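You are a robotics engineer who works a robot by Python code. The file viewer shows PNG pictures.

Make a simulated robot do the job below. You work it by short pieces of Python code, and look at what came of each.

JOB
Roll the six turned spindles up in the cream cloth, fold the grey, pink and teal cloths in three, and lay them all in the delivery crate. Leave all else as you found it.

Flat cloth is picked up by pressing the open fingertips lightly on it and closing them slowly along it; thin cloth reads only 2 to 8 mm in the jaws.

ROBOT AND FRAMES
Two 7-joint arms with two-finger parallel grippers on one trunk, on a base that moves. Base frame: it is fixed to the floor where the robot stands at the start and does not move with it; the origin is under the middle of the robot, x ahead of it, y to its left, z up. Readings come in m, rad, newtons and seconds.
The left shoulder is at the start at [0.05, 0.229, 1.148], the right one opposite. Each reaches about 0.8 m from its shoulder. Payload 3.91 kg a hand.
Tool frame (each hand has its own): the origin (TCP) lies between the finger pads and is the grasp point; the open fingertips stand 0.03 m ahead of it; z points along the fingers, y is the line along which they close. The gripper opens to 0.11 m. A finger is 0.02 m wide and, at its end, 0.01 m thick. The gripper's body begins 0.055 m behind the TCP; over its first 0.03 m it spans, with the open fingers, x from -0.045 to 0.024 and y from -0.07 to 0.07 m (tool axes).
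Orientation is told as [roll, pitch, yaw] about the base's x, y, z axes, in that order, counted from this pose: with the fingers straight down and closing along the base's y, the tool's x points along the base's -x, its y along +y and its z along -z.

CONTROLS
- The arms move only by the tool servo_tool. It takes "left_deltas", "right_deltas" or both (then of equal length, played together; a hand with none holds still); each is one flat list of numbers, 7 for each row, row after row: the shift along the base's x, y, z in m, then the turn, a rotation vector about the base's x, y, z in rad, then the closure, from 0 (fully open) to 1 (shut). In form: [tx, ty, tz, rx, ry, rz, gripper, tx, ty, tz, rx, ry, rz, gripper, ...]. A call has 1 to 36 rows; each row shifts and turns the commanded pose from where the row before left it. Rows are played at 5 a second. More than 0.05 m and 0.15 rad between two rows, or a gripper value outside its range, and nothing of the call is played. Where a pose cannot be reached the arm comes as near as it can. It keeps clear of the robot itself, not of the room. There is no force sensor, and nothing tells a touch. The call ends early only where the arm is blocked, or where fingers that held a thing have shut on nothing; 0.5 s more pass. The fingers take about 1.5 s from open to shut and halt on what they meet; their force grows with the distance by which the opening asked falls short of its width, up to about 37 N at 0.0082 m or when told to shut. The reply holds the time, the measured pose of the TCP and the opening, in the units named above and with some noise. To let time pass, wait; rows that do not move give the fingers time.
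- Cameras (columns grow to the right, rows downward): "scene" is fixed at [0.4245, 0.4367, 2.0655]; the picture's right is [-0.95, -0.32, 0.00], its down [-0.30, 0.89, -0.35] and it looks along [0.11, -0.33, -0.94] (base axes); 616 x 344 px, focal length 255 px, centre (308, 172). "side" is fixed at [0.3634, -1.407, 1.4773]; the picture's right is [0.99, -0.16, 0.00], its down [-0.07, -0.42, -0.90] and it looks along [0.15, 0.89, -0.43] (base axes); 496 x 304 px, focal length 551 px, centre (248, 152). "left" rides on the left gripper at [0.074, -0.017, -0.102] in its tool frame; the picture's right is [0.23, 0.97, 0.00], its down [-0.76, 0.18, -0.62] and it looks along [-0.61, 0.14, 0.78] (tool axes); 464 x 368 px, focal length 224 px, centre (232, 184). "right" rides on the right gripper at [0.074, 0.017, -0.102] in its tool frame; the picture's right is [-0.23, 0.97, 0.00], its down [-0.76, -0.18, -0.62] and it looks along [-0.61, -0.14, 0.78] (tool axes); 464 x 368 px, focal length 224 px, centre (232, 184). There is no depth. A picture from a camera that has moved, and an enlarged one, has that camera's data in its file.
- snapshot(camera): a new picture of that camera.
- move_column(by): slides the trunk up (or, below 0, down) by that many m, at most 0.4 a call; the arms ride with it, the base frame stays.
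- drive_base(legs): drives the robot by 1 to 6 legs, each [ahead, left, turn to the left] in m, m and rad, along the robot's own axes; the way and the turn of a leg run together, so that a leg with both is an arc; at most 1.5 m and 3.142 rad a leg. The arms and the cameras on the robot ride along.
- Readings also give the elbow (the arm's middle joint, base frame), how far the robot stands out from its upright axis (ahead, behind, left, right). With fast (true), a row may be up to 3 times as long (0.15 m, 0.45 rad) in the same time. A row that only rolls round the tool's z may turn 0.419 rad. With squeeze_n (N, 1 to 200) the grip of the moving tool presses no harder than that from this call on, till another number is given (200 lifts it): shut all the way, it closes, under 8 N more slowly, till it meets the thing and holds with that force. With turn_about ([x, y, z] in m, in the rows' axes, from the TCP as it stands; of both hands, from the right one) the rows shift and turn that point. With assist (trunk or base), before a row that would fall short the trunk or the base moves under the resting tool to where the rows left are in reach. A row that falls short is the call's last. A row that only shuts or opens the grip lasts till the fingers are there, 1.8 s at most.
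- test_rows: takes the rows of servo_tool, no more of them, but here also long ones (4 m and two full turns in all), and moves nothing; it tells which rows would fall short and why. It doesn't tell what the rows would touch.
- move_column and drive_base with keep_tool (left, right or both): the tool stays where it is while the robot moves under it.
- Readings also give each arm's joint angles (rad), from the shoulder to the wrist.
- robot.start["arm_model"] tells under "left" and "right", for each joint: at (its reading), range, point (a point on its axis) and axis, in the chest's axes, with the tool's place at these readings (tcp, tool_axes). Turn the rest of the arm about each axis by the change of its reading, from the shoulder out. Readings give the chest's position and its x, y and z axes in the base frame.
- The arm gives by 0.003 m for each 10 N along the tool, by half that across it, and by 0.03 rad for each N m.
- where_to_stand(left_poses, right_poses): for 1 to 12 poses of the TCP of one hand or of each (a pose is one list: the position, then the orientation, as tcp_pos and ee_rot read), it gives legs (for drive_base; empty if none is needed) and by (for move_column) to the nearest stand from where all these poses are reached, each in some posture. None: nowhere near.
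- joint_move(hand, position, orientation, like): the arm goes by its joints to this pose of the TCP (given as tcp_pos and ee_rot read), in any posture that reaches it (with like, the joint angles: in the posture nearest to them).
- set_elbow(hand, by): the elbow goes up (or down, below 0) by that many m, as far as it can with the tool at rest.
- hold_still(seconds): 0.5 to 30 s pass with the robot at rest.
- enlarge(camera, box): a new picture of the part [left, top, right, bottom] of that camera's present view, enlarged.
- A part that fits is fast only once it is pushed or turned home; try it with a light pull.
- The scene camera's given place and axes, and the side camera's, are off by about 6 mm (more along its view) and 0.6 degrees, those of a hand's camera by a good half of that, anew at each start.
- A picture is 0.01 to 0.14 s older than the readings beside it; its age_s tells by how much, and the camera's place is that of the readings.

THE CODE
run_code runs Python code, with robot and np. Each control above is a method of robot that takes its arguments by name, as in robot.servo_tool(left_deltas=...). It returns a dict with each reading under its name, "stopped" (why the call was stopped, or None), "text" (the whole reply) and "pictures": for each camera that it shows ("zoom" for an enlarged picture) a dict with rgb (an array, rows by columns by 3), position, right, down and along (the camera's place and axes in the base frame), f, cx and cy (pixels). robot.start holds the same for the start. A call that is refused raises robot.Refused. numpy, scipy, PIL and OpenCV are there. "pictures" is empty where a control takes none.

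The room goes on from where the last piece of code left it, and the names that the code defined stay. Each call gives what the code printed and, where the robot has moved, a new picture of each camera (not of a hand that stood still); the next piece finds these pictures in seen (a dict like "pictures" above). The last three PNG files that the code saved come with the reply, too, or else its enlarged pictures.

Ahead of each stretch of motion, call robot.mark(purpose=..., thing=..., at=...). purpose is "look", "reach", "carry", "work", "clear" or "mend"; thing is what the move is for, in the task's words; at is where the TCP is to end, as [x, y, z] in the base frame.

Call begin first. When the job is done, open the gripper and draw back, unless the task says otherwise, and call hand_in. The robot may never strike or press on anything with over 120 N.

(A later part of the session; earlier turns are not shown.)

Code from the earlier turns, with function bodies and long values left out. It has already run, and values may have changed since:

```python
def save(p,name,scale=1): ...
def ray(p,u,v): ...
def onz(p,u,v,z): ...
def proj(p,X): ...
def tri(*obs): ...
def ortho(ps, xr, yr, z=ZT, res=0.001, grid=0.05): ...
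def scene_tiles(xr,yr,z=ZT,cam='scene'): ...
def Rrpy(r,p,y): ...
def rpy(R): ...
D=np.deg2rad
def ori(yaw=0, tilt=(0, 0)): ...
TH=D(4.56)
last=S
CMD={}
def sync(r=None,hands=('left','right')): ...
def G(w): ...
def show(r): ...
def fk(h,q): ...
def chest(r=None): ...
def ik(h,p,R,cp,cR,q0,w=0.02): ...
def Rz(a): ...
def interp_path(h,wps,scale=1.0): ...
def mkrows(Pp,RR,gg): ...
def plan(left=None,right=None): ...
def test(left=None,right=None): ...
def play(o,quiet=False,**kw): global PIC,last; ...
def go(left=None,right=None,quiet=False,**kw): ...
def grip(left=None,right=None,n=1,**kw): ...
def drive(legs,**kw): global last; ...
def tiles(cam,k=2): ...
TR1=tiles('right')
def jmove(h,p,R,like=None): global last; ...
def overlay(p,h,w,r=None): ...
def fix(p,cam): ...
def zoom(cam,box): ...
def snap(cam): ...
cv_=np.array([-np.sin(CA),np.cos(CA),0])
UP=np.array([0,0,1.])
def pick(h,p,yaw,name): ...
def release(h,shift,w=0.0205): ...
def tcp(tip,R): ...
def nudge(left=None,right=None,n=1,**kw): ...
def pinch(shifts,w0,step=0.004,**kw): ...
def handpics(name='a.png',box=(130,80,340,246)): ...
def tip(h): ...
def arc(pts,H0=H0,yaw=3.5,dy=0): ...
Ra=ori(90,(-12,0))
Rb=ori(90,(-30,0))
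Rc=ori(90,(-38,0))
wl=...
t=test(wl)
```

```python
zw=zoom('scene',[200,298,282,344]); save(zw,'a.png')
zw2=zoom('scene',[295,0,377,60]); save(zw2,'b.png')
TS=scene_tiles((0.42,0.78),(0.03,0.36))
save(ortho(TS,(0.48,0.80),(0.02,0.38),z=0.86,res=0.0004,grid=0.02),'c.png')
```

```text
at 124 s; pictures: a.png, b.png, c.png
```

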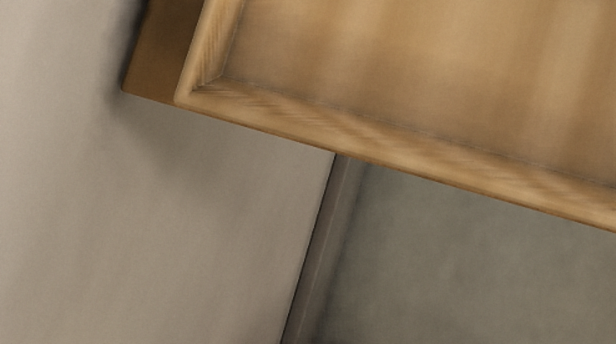

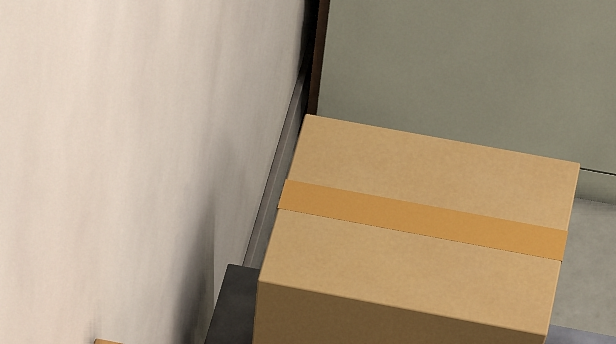

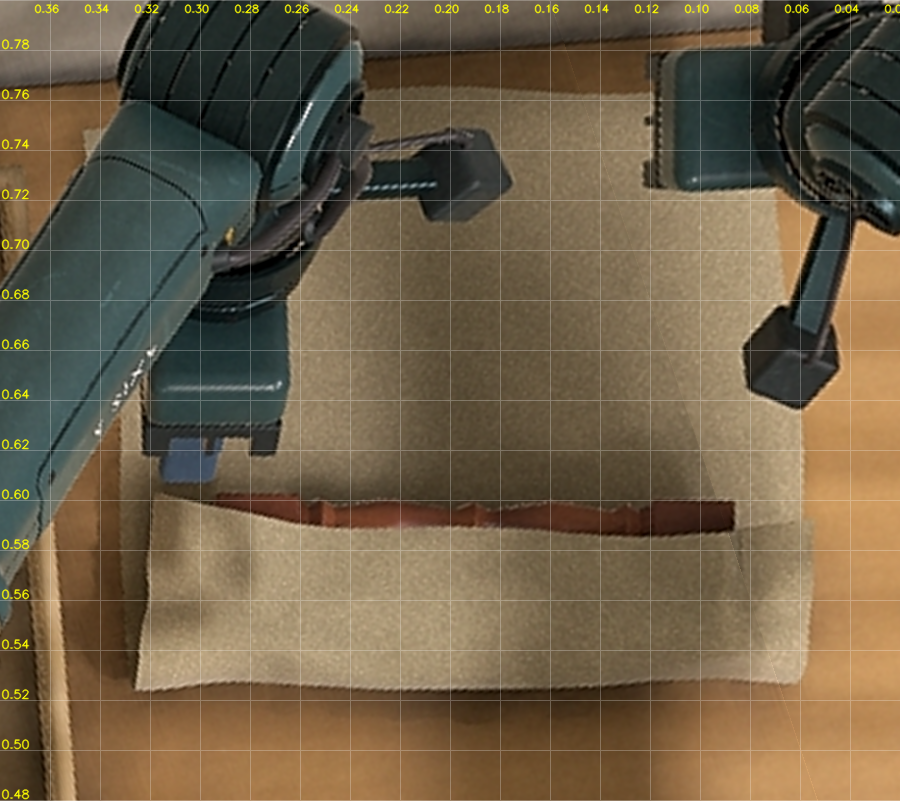

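```python
bu=np.array([np.cos(TH),np.sin(TH),0]); bv=np.array([-np.sin(TH),np.cos(TH),0]); B0=np.array([0.4352,0,0])
def toB(p): p=np.array(p,float); return np.array([(p-B0)@bu,(p-B0)@bv,p[2]])
def frB(b,s,z): return B0+b*bu+s*bv+z*UP
for z in (0.06,0.08,0.1,0.12):
    print(z,toB(onz(zw,335,155,z)),toB(onz(zw,281,343,z)),toB(onz(zw2,243,262,z)),toB(onz(zw2,300,80,z)))
print('floor',toB(onz(zw,367,166,0)),toB(onz(zw,315,343,0)))
print('bench corners',toB(onz(zw,122,90,0.86)),toB(onz(zw2,96,340,0.86)))
```

```text
0.06 [0.3673 0.8714 0.06  ] [0.3661 1.024  0.06  ] [ 0.3712 -1.6675  0.06  ] [ 0.3652 -2.1339  0.06  ]
0.08 [0.3638 0.8671 0.08  ] [0.3627 1.0181 0.08  ] [ 0.3677 -1.6465  0.08  ] [ 0.3618 -2.1082  0.08  ]
0.1 [0.3604 0.8627 0.1   ] [0.3592 1.0123 0.1   ] [ 0.3643 -1.6256  0.1   ] [ 0.3584 -2.0826  0.1   ]
0.12 [0.357  0.8584 0.12  ] [0.3558 1.0064 0.12  ] [ 0.3608 -1.6046  0.12  ] [ 0.355 -2.057  0.12 ]
floor [0.345  0.8858 0.    ] [0.3458 1.034  0.    ]
bench corners [0.3569 0.6962 0.86  ] [ 0.3592 -0.6866  0.86  ]
at 124 s; pictures: none, as the robot has not moved
```

```python
Rf=ori(3.5,(20,0))
zl_=0.8593+0.0034; zr_=0.8626+0.0034
tl=np.array([0.7345,0.320,zl_]); tr=np.array([0.755,0.102,zr_])
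wl=[dict(p=tcp([0.675,0.318,0.925],ori(45,(5,0))),R=ori(45,(5,0)),n=7),dict(p=tcp(tl+[-0.008,0,0.025],Rf),R=Rf,g=G(0.03),n=7),dict(p=tcp(tl+[0,0,-0.0012],Rf),n=4)]
wr=[dict(n=10),dict(p=tcp(tr+[-0.002,0,0.02],Rf),R=Rf,g=G(0.03),n=4),dict(p=tcp(tr+[0,0,-0.0012],Rf),n=4)]
robot.mark(purpose='reach',thing='far corners of the cream cloth',at=wr[-1]['p'].tolist())
t=test(wl,wr); assert 'every row' in t['text']
go(wl,wr)
handpics(); save(zoom('side',[200,70,330,150]),'b.png',2)
```

```text
19 rows: every row is in reach
t=128.3 stopped=None base=[0.1011, 0.1706, 0.064] chest z=1.148
  left [0.7237 0.3192 0.8899] rpy [  0.5 -20.1   3.4] open 0.0299 err [-0.0006  0.      0.0002] q [ 1.7   0.25 -2.1   1.12 -1.53  0.95 -2.23]
  right [0.745  0.1013 0.8963] rpy [  0.4 -20.1   3.2] open 0.0302 err [0.0002 0.0001 0.0033] q [ 1.68  0.26 -2.06  1.1   1.6  -0.98  0.89]
at 128 s; pictures: scene, right, left, side, a.png, b.png
```

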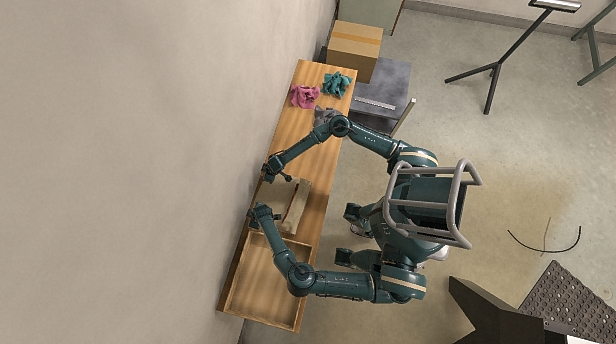

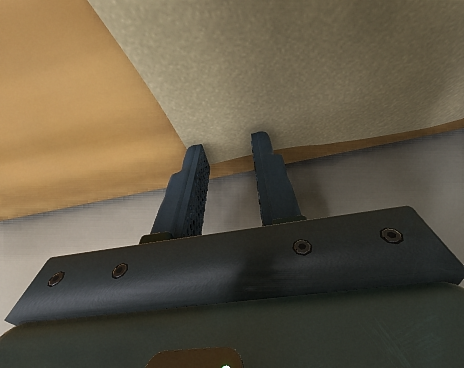

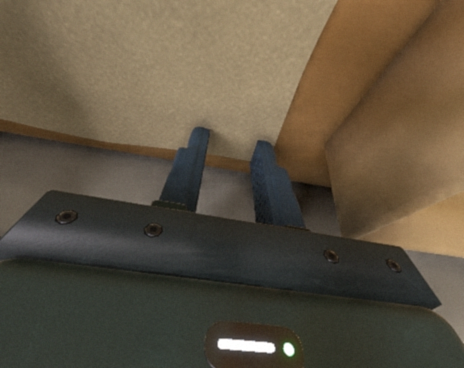

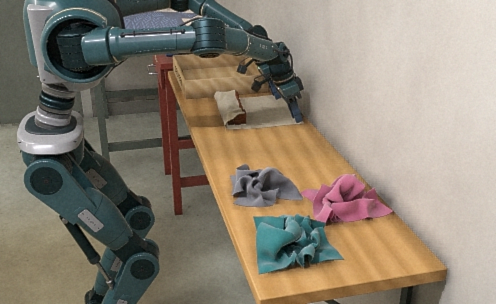

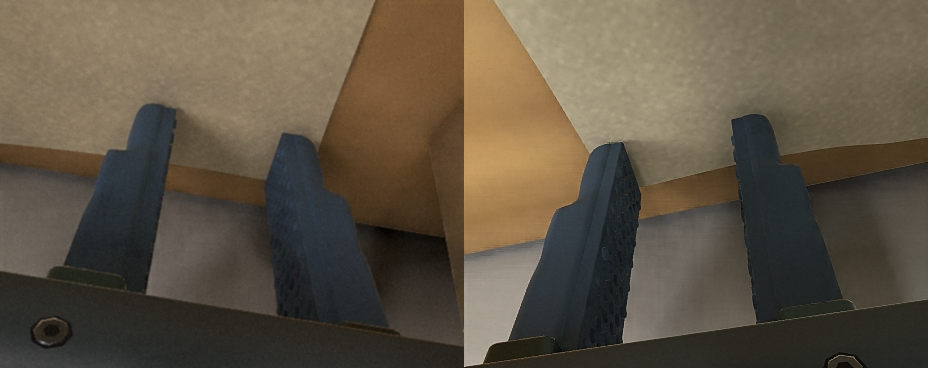

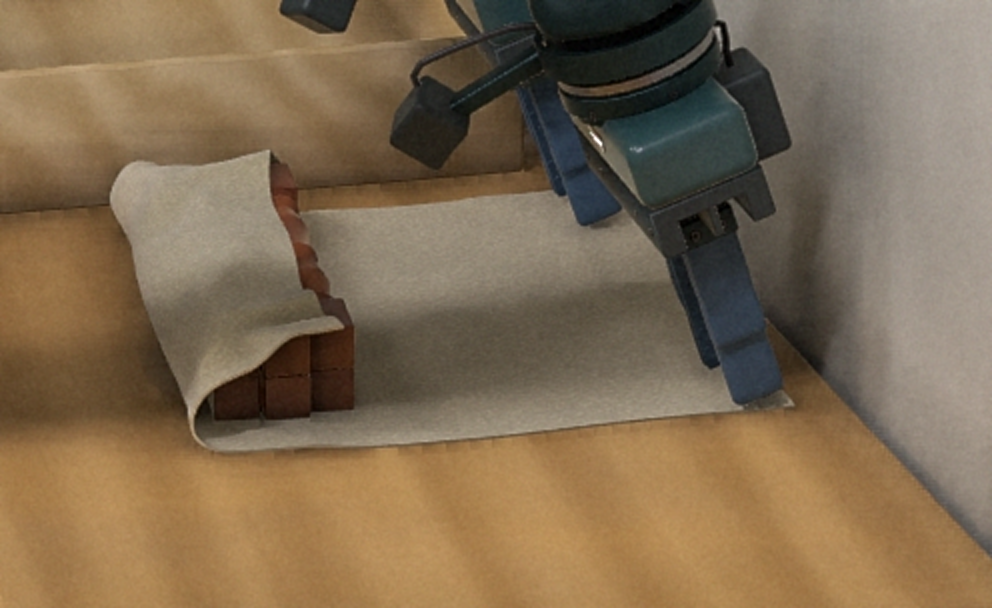

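```python
def errz(h): return last[h+'_tcp_pos'][2]-CMD[h]['p'][2]
def touch(hands,want=0.0016,maxdown=0.008):
    tot={h:0 for h in hands}
    for it in range(5):
        d={}
        for h in hands:
            e=errz(h)
            if e<0.0007: dz=-0.002
            elif abs(e-want)>0.0007: dz=e-want
            else: continue
            if tot[h]+dz<-maxdown: continue
            d[h]=[0,0,dz]; tot[h]+=dz
        if not d: break
        nudge(**d,quiet=True)
    out={}
    for h in hands:
        R=Rrpy(*last[h+'_ee_rot']); t=np.array(last[h+'_tcp_pos'])+0.03*R[:,2]
        out[h]=t[2]-0.01*abs(R[2,0])
        print(h,'give %.4f'%errz(h),'lowest tip z %.4f'%out[h],'at',t[:2])
    return out
touch(['left','right'])
robot.mark(purpose='work',thing='far edge of the cream cloth, pinched',at=CMD['right']['p'].tolist())
r=pinch({'left':-0.012*cv_,'right':0.012*cv_},0.030)
handpics()
```

```text
left give 0.0021 lowest tip z 0.8582 at [0.7339 0.3202]
right give 0.0017 lowest tip z 0.8648 at [0.7552 0.102 ]
t=130.4 stopped=None base=[0.1011, 0.1706, 0.064] chest z=1.147
  left [0.7245 0.3082 0.8899] rpy [  0.6 -20.2   3.6] open 0.0022 err [-0.0005  0.001   0.0022] q [ 1.69  0.22 -2.1   1.1  -1.53  0.96 -2.21]
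  right [0.7441 0.1131 0.8964] rpy [  0.4 -20.1   3.6] open 0.0018 err [ 0.0001 -0.0001  0.0017] q [ 1.67  0.24 -2.05  1.08  1.6  -0.98  0.9 ]
at 130 s; pictures: scene, right, left, side, a.png
```

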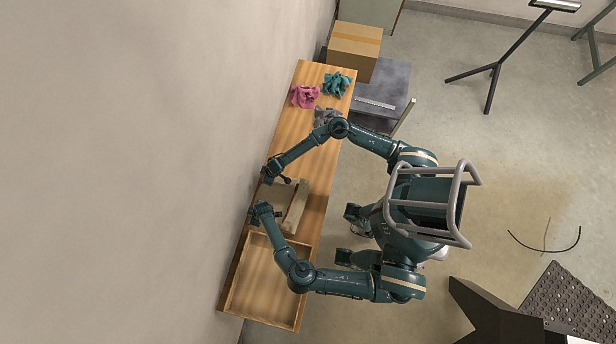

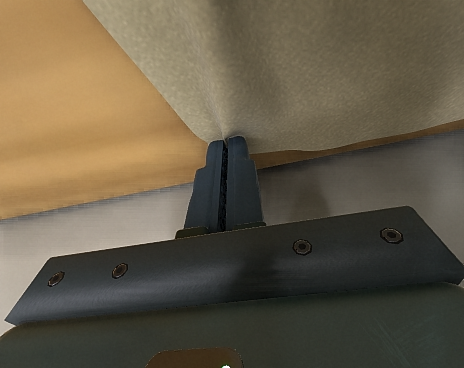

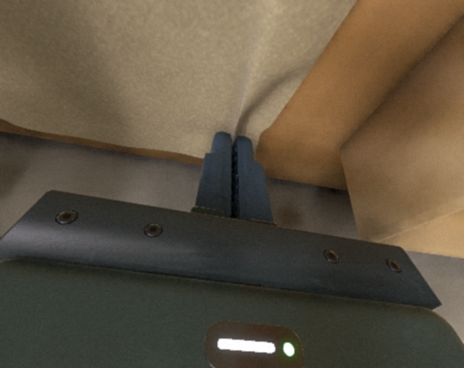

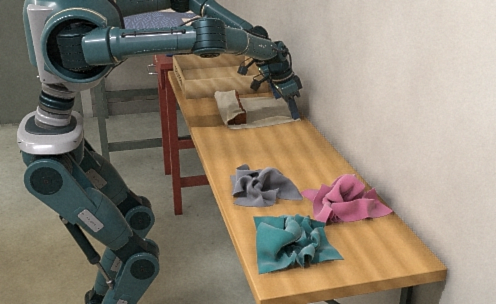

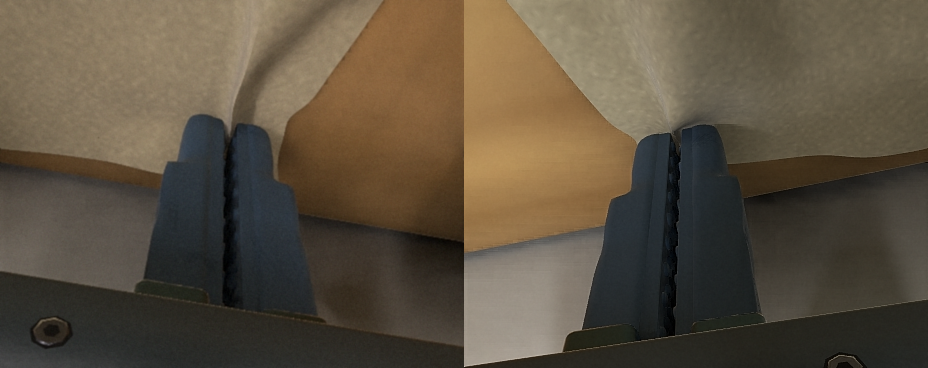

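```python
def tcp_c(c,R,a=0.008): return np.array(c,float)-a*R[:,0]-0.03*R[:,2]
ZH={'left':0.8575,'right':0.8625}
L={'left':0.130,'right':0.151}; HX={'left':0.597,'right':0.596}
Y0={h:tip(h)[1] for h in ZH}
w={}
for h in ZH:
    r1=L[h]-0.007; r2=r1-0.040; w[h]=[]
    for k,(th,tl_,n) in enumerate([(15,21,3),(45,24,3),(80,28,3),(120,32,3),(155,36,3)]):
        if th<=90: x,z=r1*np.cos(D(th)),r1*np.sin(D(th))
        else: x,z=r2*np.cos(D(th)),0.040+r2*np.sin(D(th))
        R=ori(3.5*(1-k/4),(tl_,0))
        w[h].append(dict(p=tcp_c([HX[h]+x,Y0[h]-0.008*k/4,ZH[h]+z],R),R=R,n=n))
robot.mark(purpose='work',thing='far flap of the cream cloth round the spindles',at=w['right'][-1]['p'].tolist())
t=test(**w); assert 'every row' in t['text']
go(**w)
handpics(box=(60,20,400,290)); save(zoom('side',[180,70,280,135]),'b.png',2)
```

```text
15 rows: every row is in reach
t=134.0 stopped=None base=[0.1011, 0.1706, 0.064] chest z=1.148
  left [0.5104 0.2983 0.9612] rpy [  3.2 -35.6  -0.9] open 0.0022 err [-0.0003 -0.0002 -0.0003] q [ 2.11  0.44 -2.23  2.29 -2.13  1.13 -1.21]
  right [0.4908 0.1043 0.9754] rpy [  3.3 -35.9  -1.2] open 0.0014 err [ 0.0002 -0.0002 -0.    ] q [ 2.1   0.45 -2.14  2.39  1.04 -1.24  2.12]
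at 134 s; pictures: scene, right, left, side, a.png, b.png
```

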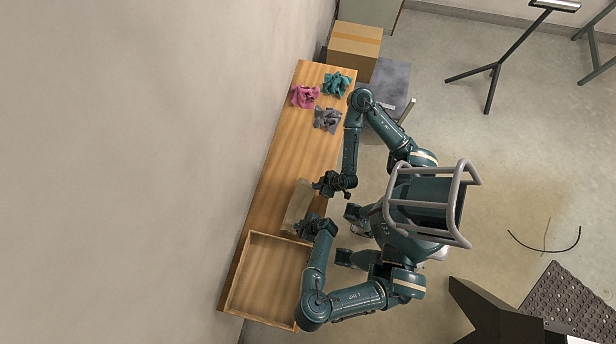

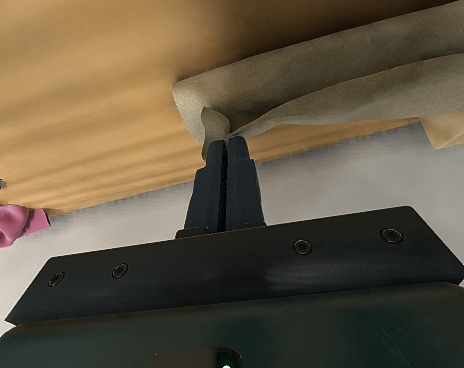

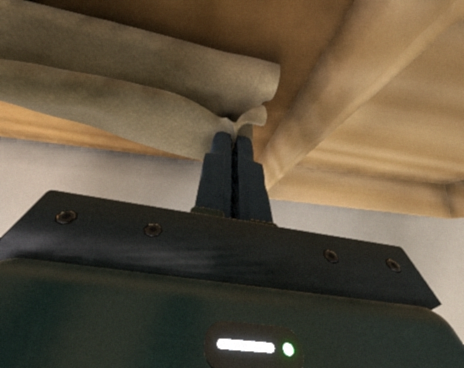

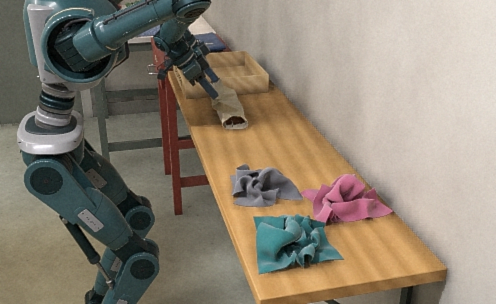

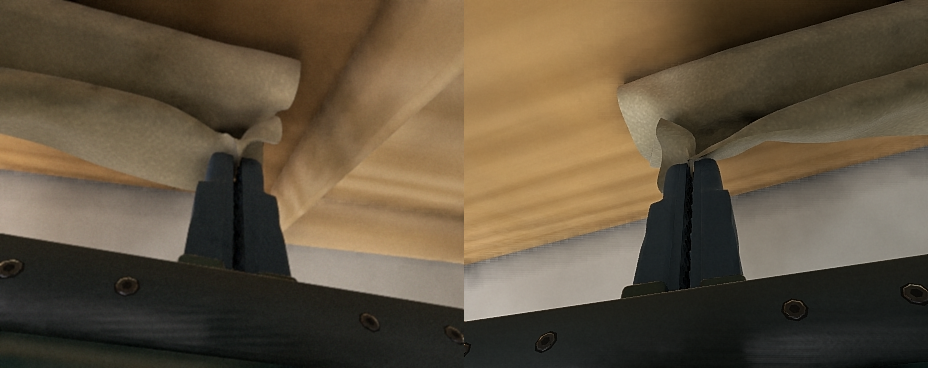

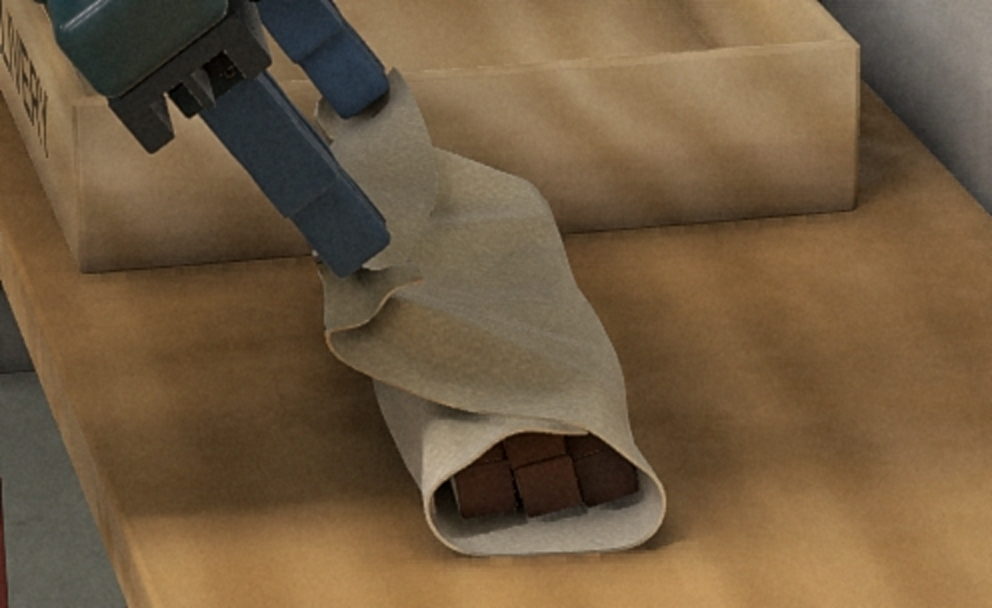

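```python
w={}
for h,pts in (('left',[(0.519,0.050,44,3),(0.519,0.028,52,3)]),('right',[(0.499,0.050,44,3),(0.506,0.016,52,3)])):
    w[h]=[]
    for x,z,tl_,n in pts:
        R=ori(0,(tl_,0)); w[h].append(dict(p=tcp_c([x,Y0[h]-0.008,ZH[h]+z],R),R=R,n=n))
t=test(**w); assert 'every row' in t['text']
go(**w)
handpics(box=(60,20,400,290)); save(zoom('side',[180,70,280,135]),'b.png',2)
```

```text
6 rows: every row is in reach
t=135.7 stopped=None base=[0.1011, 0.1706, 0.064] chest z=1.148
  left [0.5    0.2974 0.9106] rpy [  5.4 -51.8  -2.3] open 0.0022 err [-0.0004 -0.0005  0.0003] q [ 1.88  0.3  -2.37  2.35 -2.66  1.44 -0.83]
  right [0.4878 0.1032 0.9033] rpy [  6.2 -51.8  -2.9] open 0.0014 err [ 0.0004 -0.0007  0.    ] q [ 1.72  0.36 -2.27  2.4   0.4  -1.59  2.38]
at 136 s; pictures: scene, right, left, side, a.png, b.png
```

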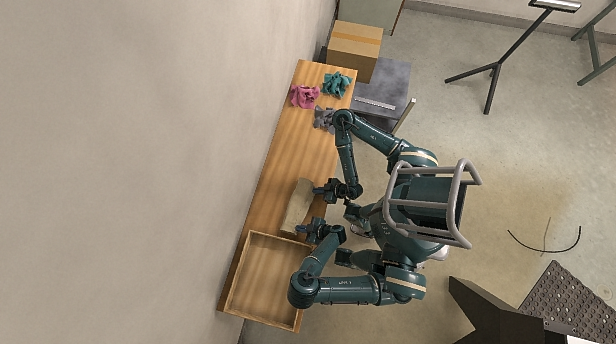

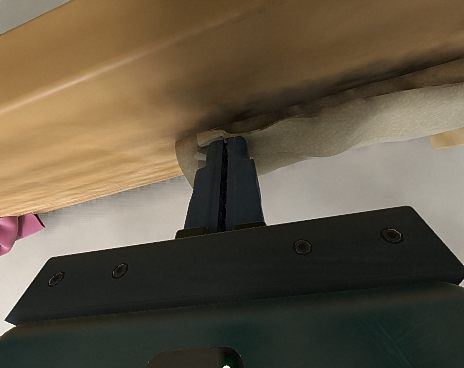

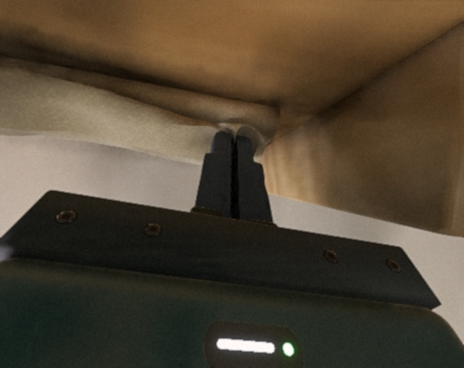

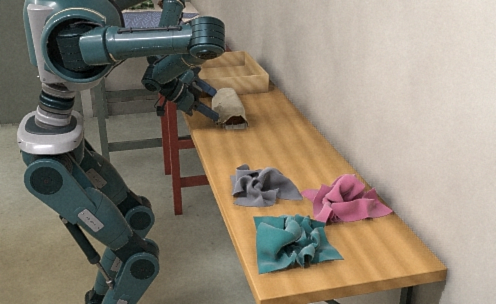

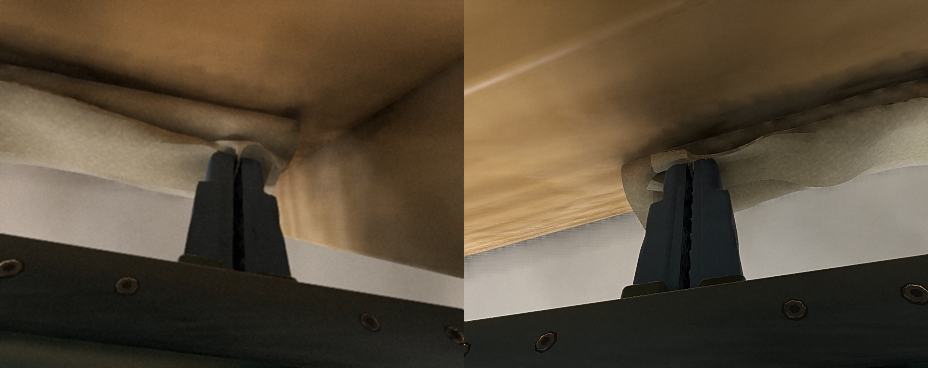

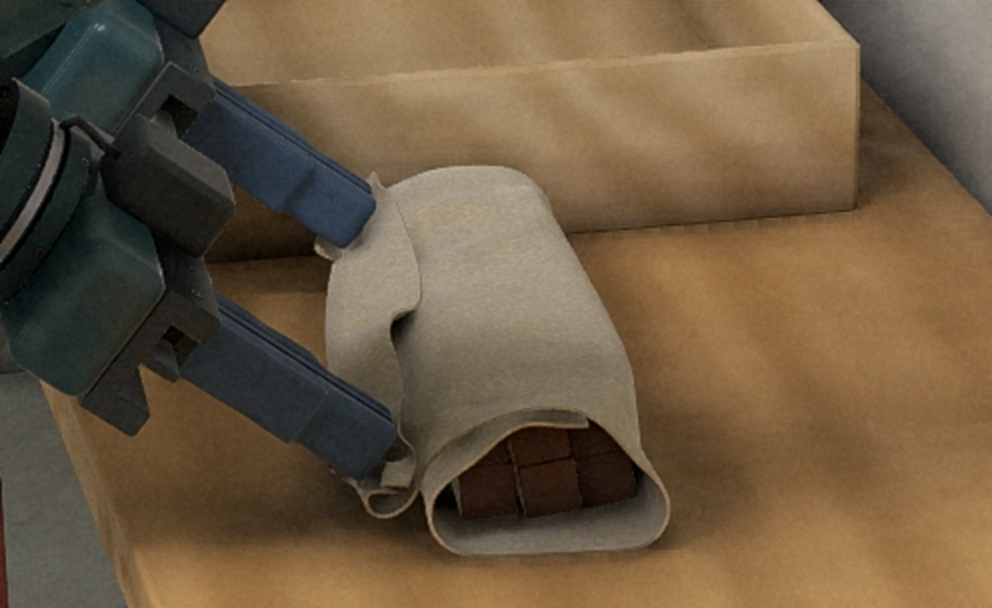

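```python
w={}
for h,s in (('left',1),('right',-1)):
    p=CMD[h]['p'].copy()
    w[h]=[dict(p=p+[-0.003,s*0.007,0],g=G(0.022),n=4),dict(p=p+[-0.03,s*0.01,0.008],R=ori(0,(46,0)),n=3),dict(p=p+[-0.03,s*0.01,0.06],R=ori(0,(25,0)),n=4)]
robot.mark(purpose='clear',thing='rolled cream cloth',at=w['right'][-1]['p'].tolist())
t=test(**w); assert 'every row' in t['text']
go(**w)
handpics(box=(0,0,464,290)); save(zoom('side',[180,70,280,135]),'b.png',2)
TS=scene_tiles((0.42,0.78),(0.03,0.36))
save(ortho(TS,(0.44,0.66),(0.02,0.38),z=0.88,res=0.0004,grid=0.02),'c.png')
```

```text
11 rows: every row is in reach
t=138.3 stopped=None base=[0.1011, 0.1706, 0.064] chest z=1.148
  left [0.4706 0.3086 0.9701] rpy [  2.  -24.9  -0.6] open 0.0223 err [ 0.0002  0.0007 -0.0002] q [ 2.18  0.52 -2.2   2.34 -1.85  1.08 -1.37]
  right [0.4579 0.0936 0.9637] rpy [  2.1 -24.9  -0.2] open 0.0216 err [ 0.0005 -0.0003  0.0004] q [ 1.89  0.59 -1.92  2.41  1.19 -1.37  1.94]
at 138 s; pictures: scene, right, left, side, a.png, b.png, c.png
```

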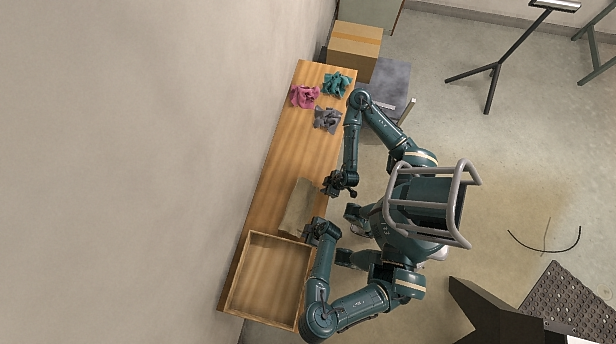

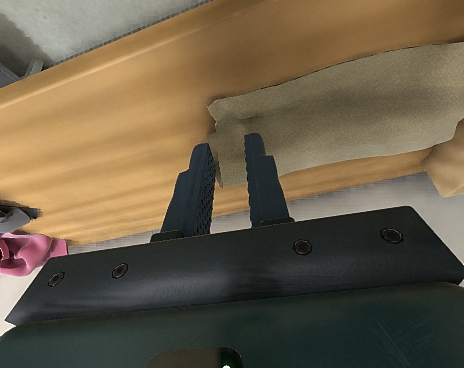

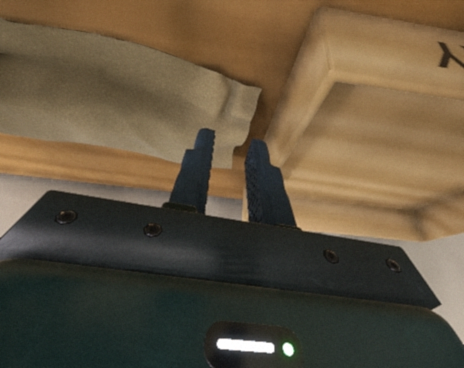

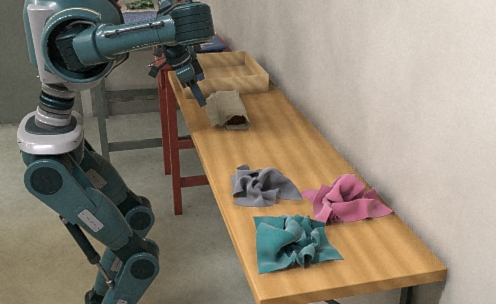

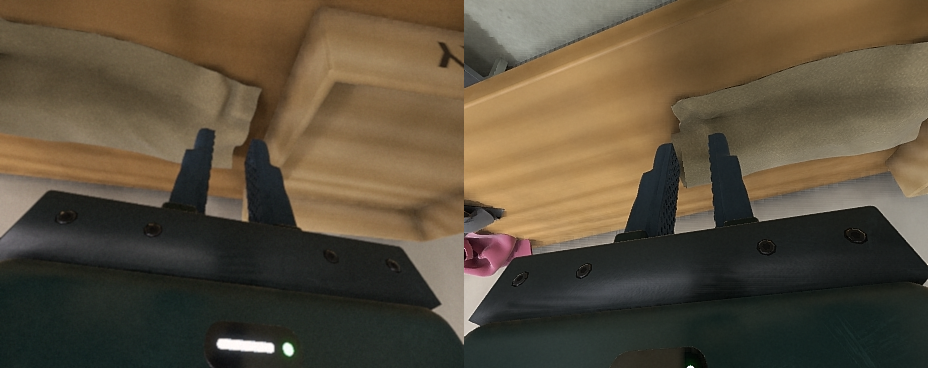

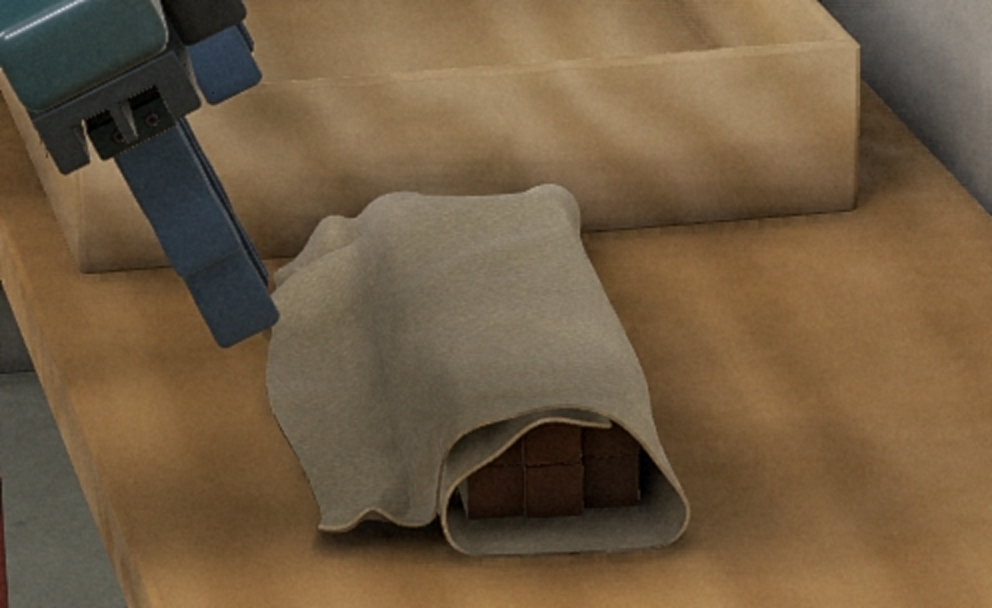

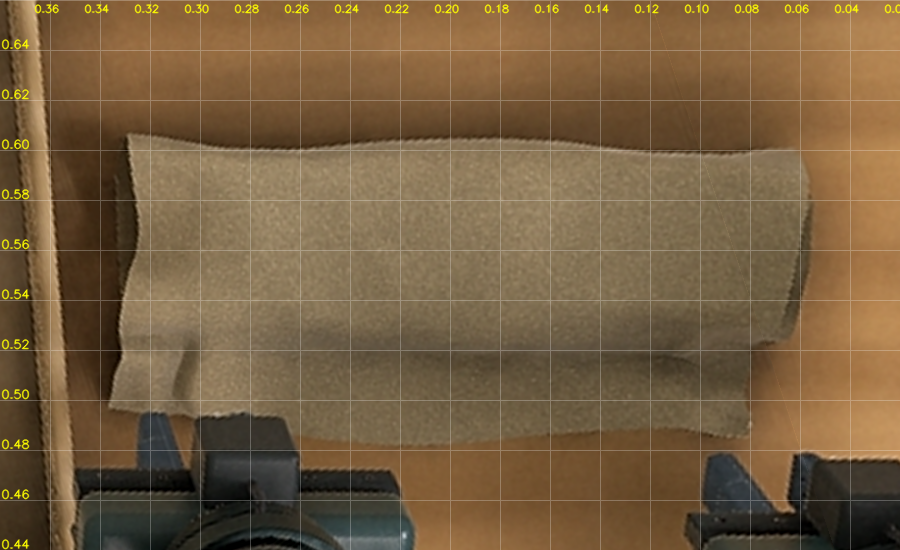

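```python
TS=scene_tiles((0.46,0.70),(-0.42,-0.2))
save(ortho(TS,(0.46,0.70),(-0.42,-0.19),z=0.862,res=0.0003,grid=0.02),'a.png')
save(zoom('side',[222,155,312,215]),'b.png',2)
save(ortho(TR1,(0.46,0.70),(-0.42,-0.19),z=0.865,res=0.0003,grid=0.02),'c.png')
```

```text
at 138 s; pictures: a.png, b.png, c.png
```

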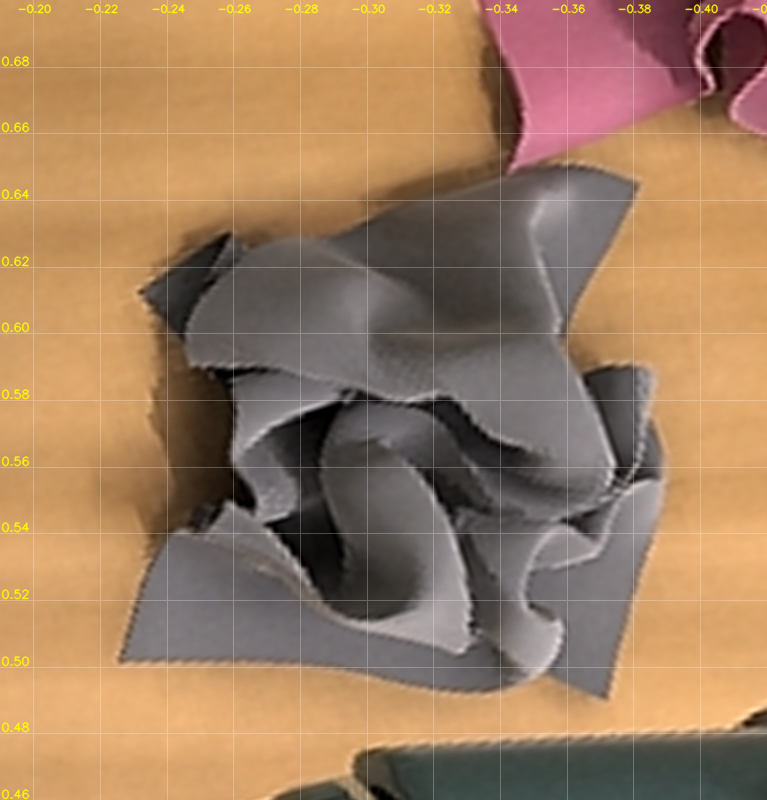

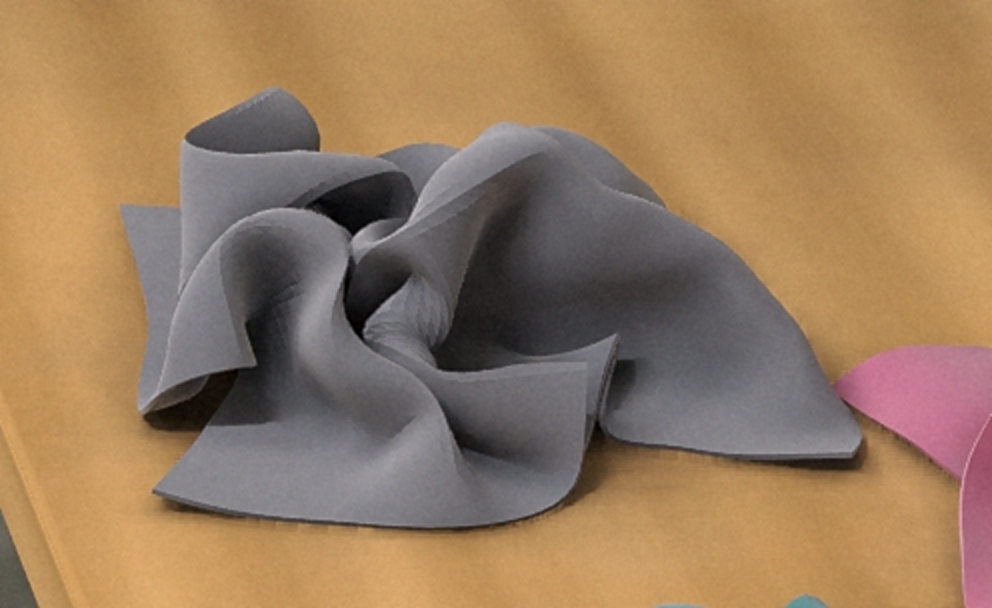

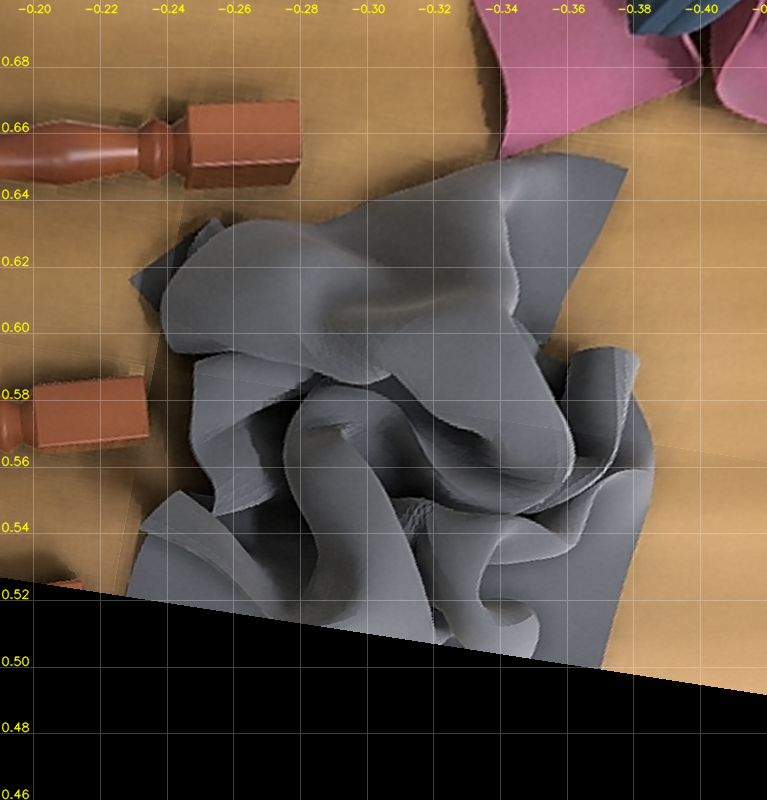

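```python
YB=np.rad2deg(TH)
def base_now(): return np.array(last['robot x, y, heading'],float)
def pre(p,R,tb):
    b=base_now(); M=Rz(b[2]-tb[2])
    return M@(np.array(p,float)-[tb[0],tb[1],0])+[b[0],b[1],0], M@R
def drive_to(tb,**kw):
    b=base_now(); d=Rz(-(b[2]+tb[2])/2)@np.array([tb[0]-b[0],tb[1]-b[1],0])
    return drive([[float(d[0]),float(d[1]),float(tb[2]-b[2])]],**kw)
def stand(b,s): return np.r_[frB(b,s,0)[:2],TH]
tb=stand(-0.29,-0.15)
pl,Rl=pre([0.515,-0.243,0.975],ori(90),tb); pr,Rr=pre([0.505,-0.44,0.99],ori(80),tb)
wl=[dict(p=pl,R=Rl,g=G(0.024),n=12)]; wr=[dict(p=pr,R=Rr,g=G(0.024),n=12)]
robot.mark(purpose='reach',thing='near corners of the grey cloth',at=[0.516,-0.243,0.89])
t=test(wl,wr); assert 'every row' in t['text']
go(wl,wr,quiet=True)
drive_to(tb)
TL=tiles('left')
save(ortho(TL,(0.46,0.60),(-0.33,-0.19),z=0.859,res=0.0002,grid=0.01),'a.png')
```

```text
15 rows: every row is in reach
t=145.4 stopped=None base=[0.158, -0.1726, 0.082] chest z=1.148
  left [ 0.516  -0.2433  0.9746] rpy [-0.1 -0.2 89.9] open 0.0223 err [0. 0. 0.] q [ 1.98 -0.09 -1.9   1.64 -1.17  1.21 -0.07]
  right [ 0.5067 -0.441   0.9904] rpy [ 0.   0.1 79.9] open 0.0248 err [0. 0. 0.] q [ 2.11  1.34 -2.03  2.31  1.7  -1.54 -0.37]
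at 145 s; pictures: scene, right, left, side, a.png
```

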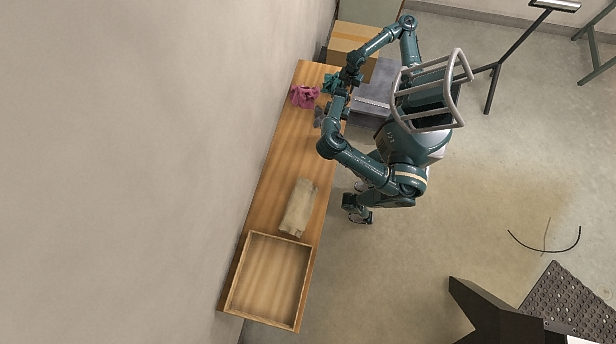

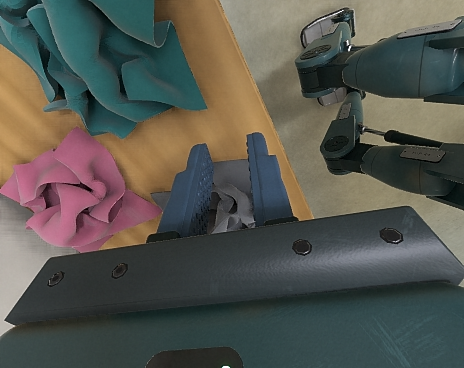

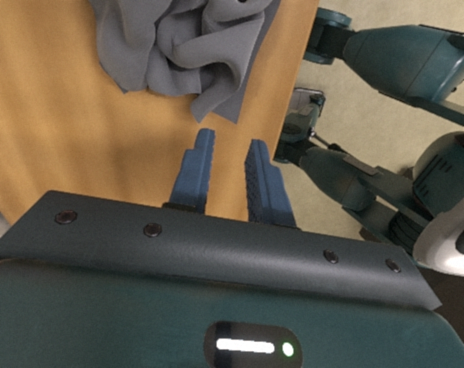

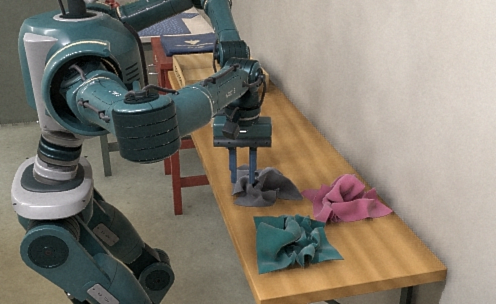

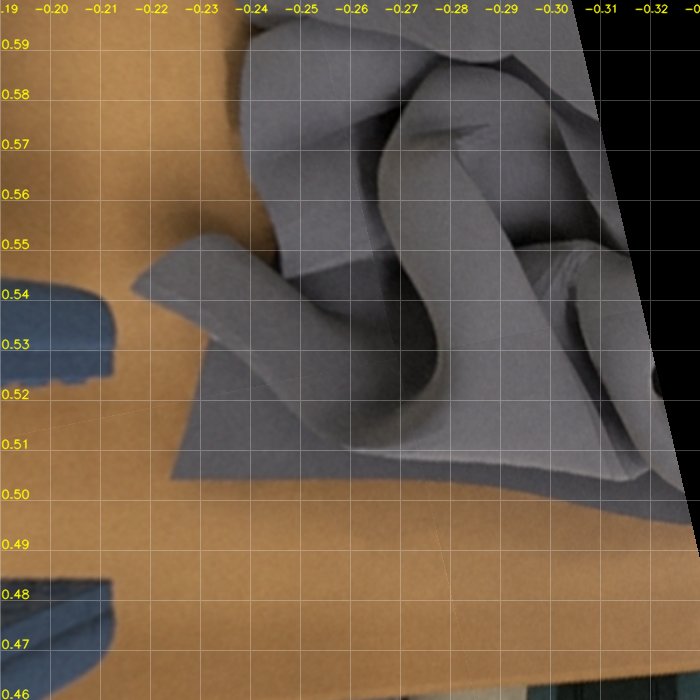

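```python
wl=[dict(p=[0.502,-0.229,0.93],n=3),dict(p=[0.504,-0.230,0.896],n=3),dict(p=[0.5195,-0.238,0.892],n=3),dict(p=[0.5195,-0.238,0.8878],n=2)]
go(wl,quiet=True)
touch(['left'])
save(zoom('left',[140,70,330,220]),'a.png',2)
```

```text
left give 0.0016 lowest tip z 0.8605 at [ 0.5194 -0.2386]
at 148 s; pictures: scene, left, side, a.png
```

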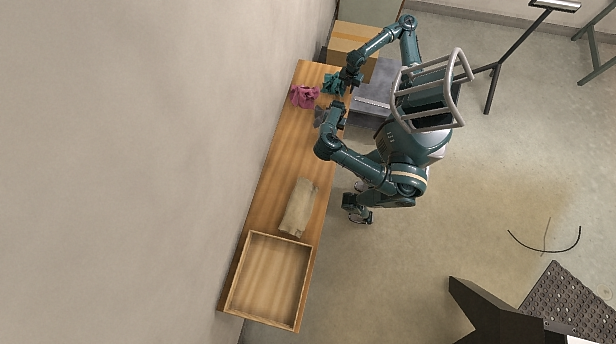

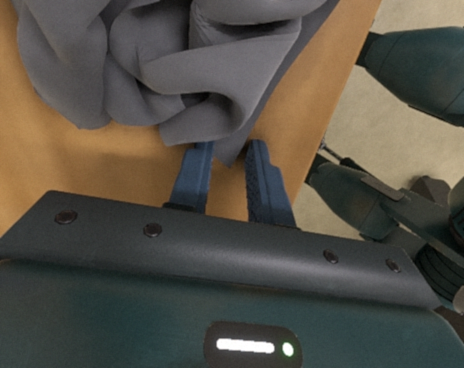

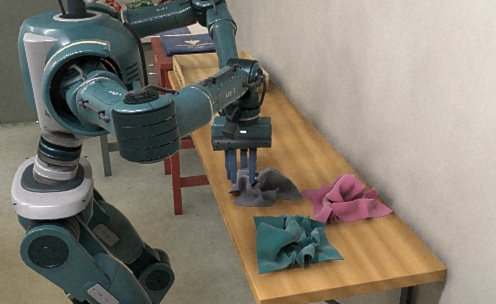

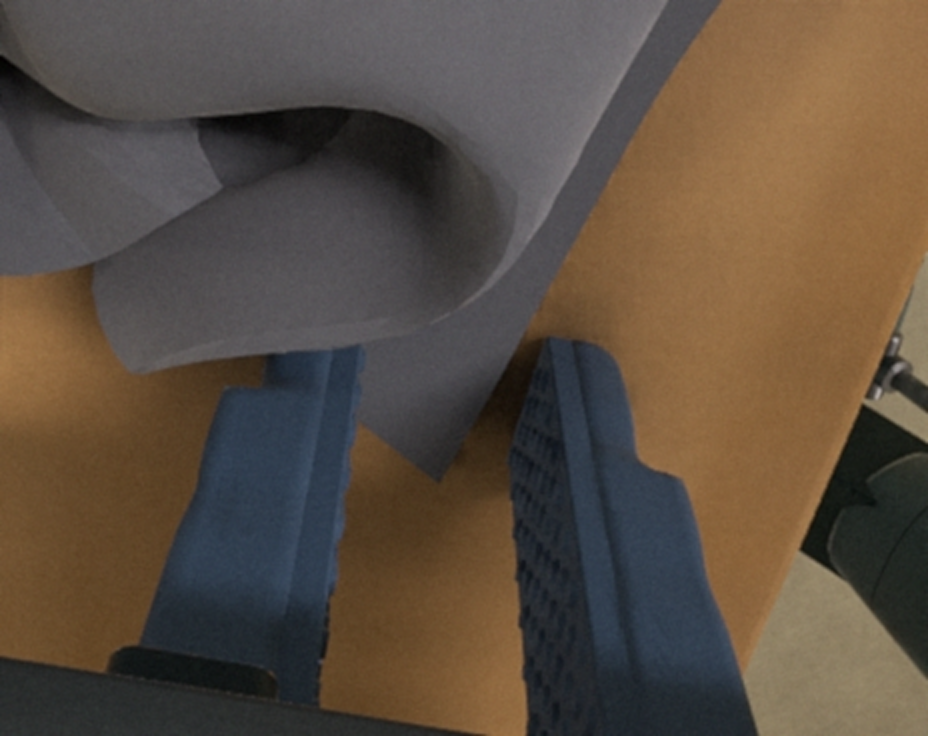

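```python
robot.mark(purpose='work',thing='near-left corner of the grey cloth, pinched',at=CMD['left']['p'].tolist())
r=pinch({'left':[0.010,0,0]},0.023)
save(zoom('left',[140,70,330,220]),'a.png',2)
```

```text
t=149.3 stopped=None base=[0.158, -0.1728, 0.082] chest z=1.148
  left [ 0.5295 -0.2387  0.8905] rpy [-0.3 -0.4 89.9] open 0.0018 err [ 0.     -0.0007  0.0016] q [ 1.82 -0.13 -2.04  1.59 -1.3   1.09 -0.07]
  right [ 0.5065 -0.4415  0.9903] rpy [-0.1  0.1 79.9] open 0.0248 err [-0.0002 -0.0005 -0.0001] q [ 2.11  1.34 -2.03  2.31  1.7  -1.54 -0.37]
at 149 s; pictures: scene, left, side, a.png
```

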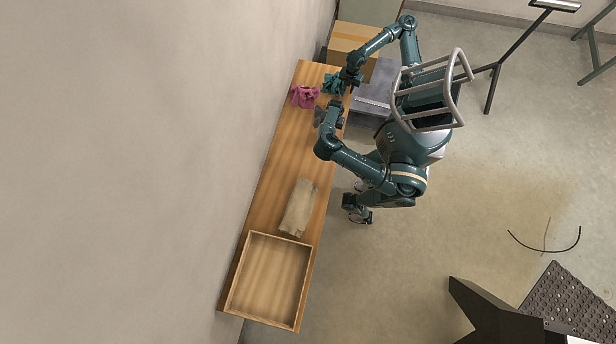

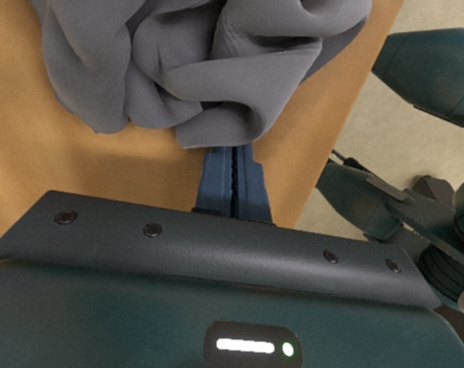

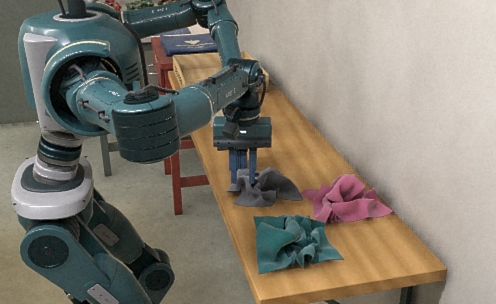

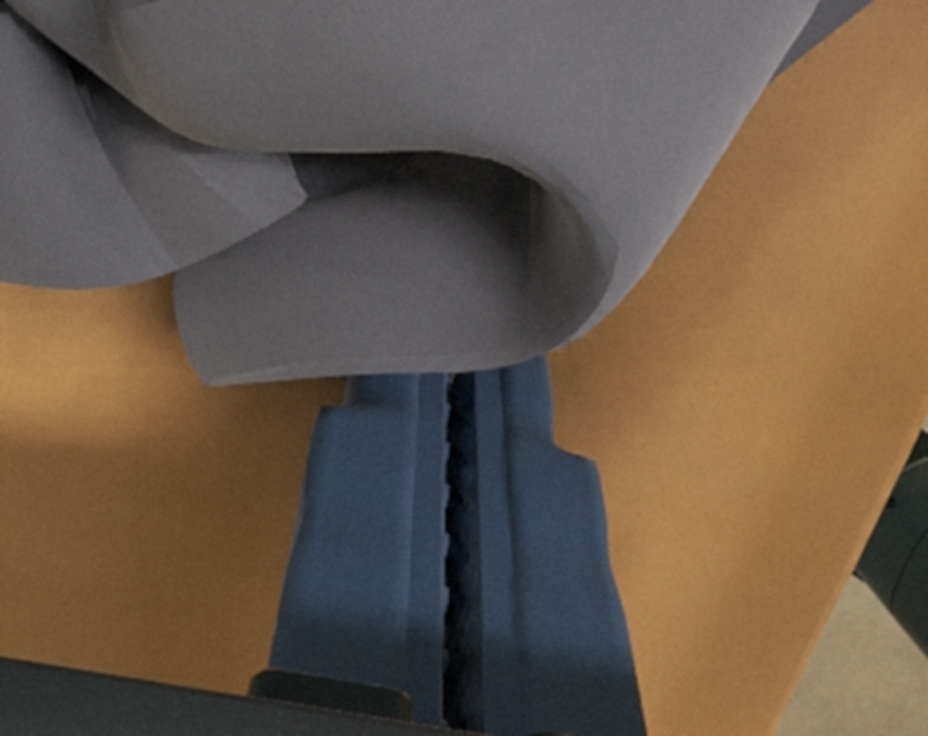

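```python
robot.mark(purpose='work',thing='grey cloth, near edge drawn out',at=[0.495,-0.165,0.915])
go(left=[dict(p=[0.520,-0.226,0.902],n=2),dict(p=[0.495,-0.165,0.915],n=5)])
save(zoom('left',[100,20,380,240]),'a.png',2)
save(zoom('side',[212,145,312,215]),'b.png',2)
TS=scene_tiles((0.46,0.70),(-0.42,-0.2))
save(ortho(TS,(0.44,0.70),(-0.42,-0.13),z=0.862,res=0.0004,grid=0.02),'c.png')
```

```text
t=151.1 stopped=None base=[0.158, -0.1729, 0.082] chest z=1.149
  left [ 0.4948 -0.1652  0.9152] rpy [-0.1 -0.3 89.9] open 0.0022 err [-0.0002 -0.0002  0.0002] q [ 1.94  0.1  -2.06  1.93 -1.34  1.04  0.02]
  right [ 0.5068 -0.4415  0.9902] rpy [ 0.   0.1 79.9] open 0.0248 err [ 0.0001 -0.0005 -0.0002] q [ 2.11  1.34 -2.03  2.31  1.7  -1.54 -0.37]
at 151 s; pictures: scene, left, side, a.png, b.png, c.png
```

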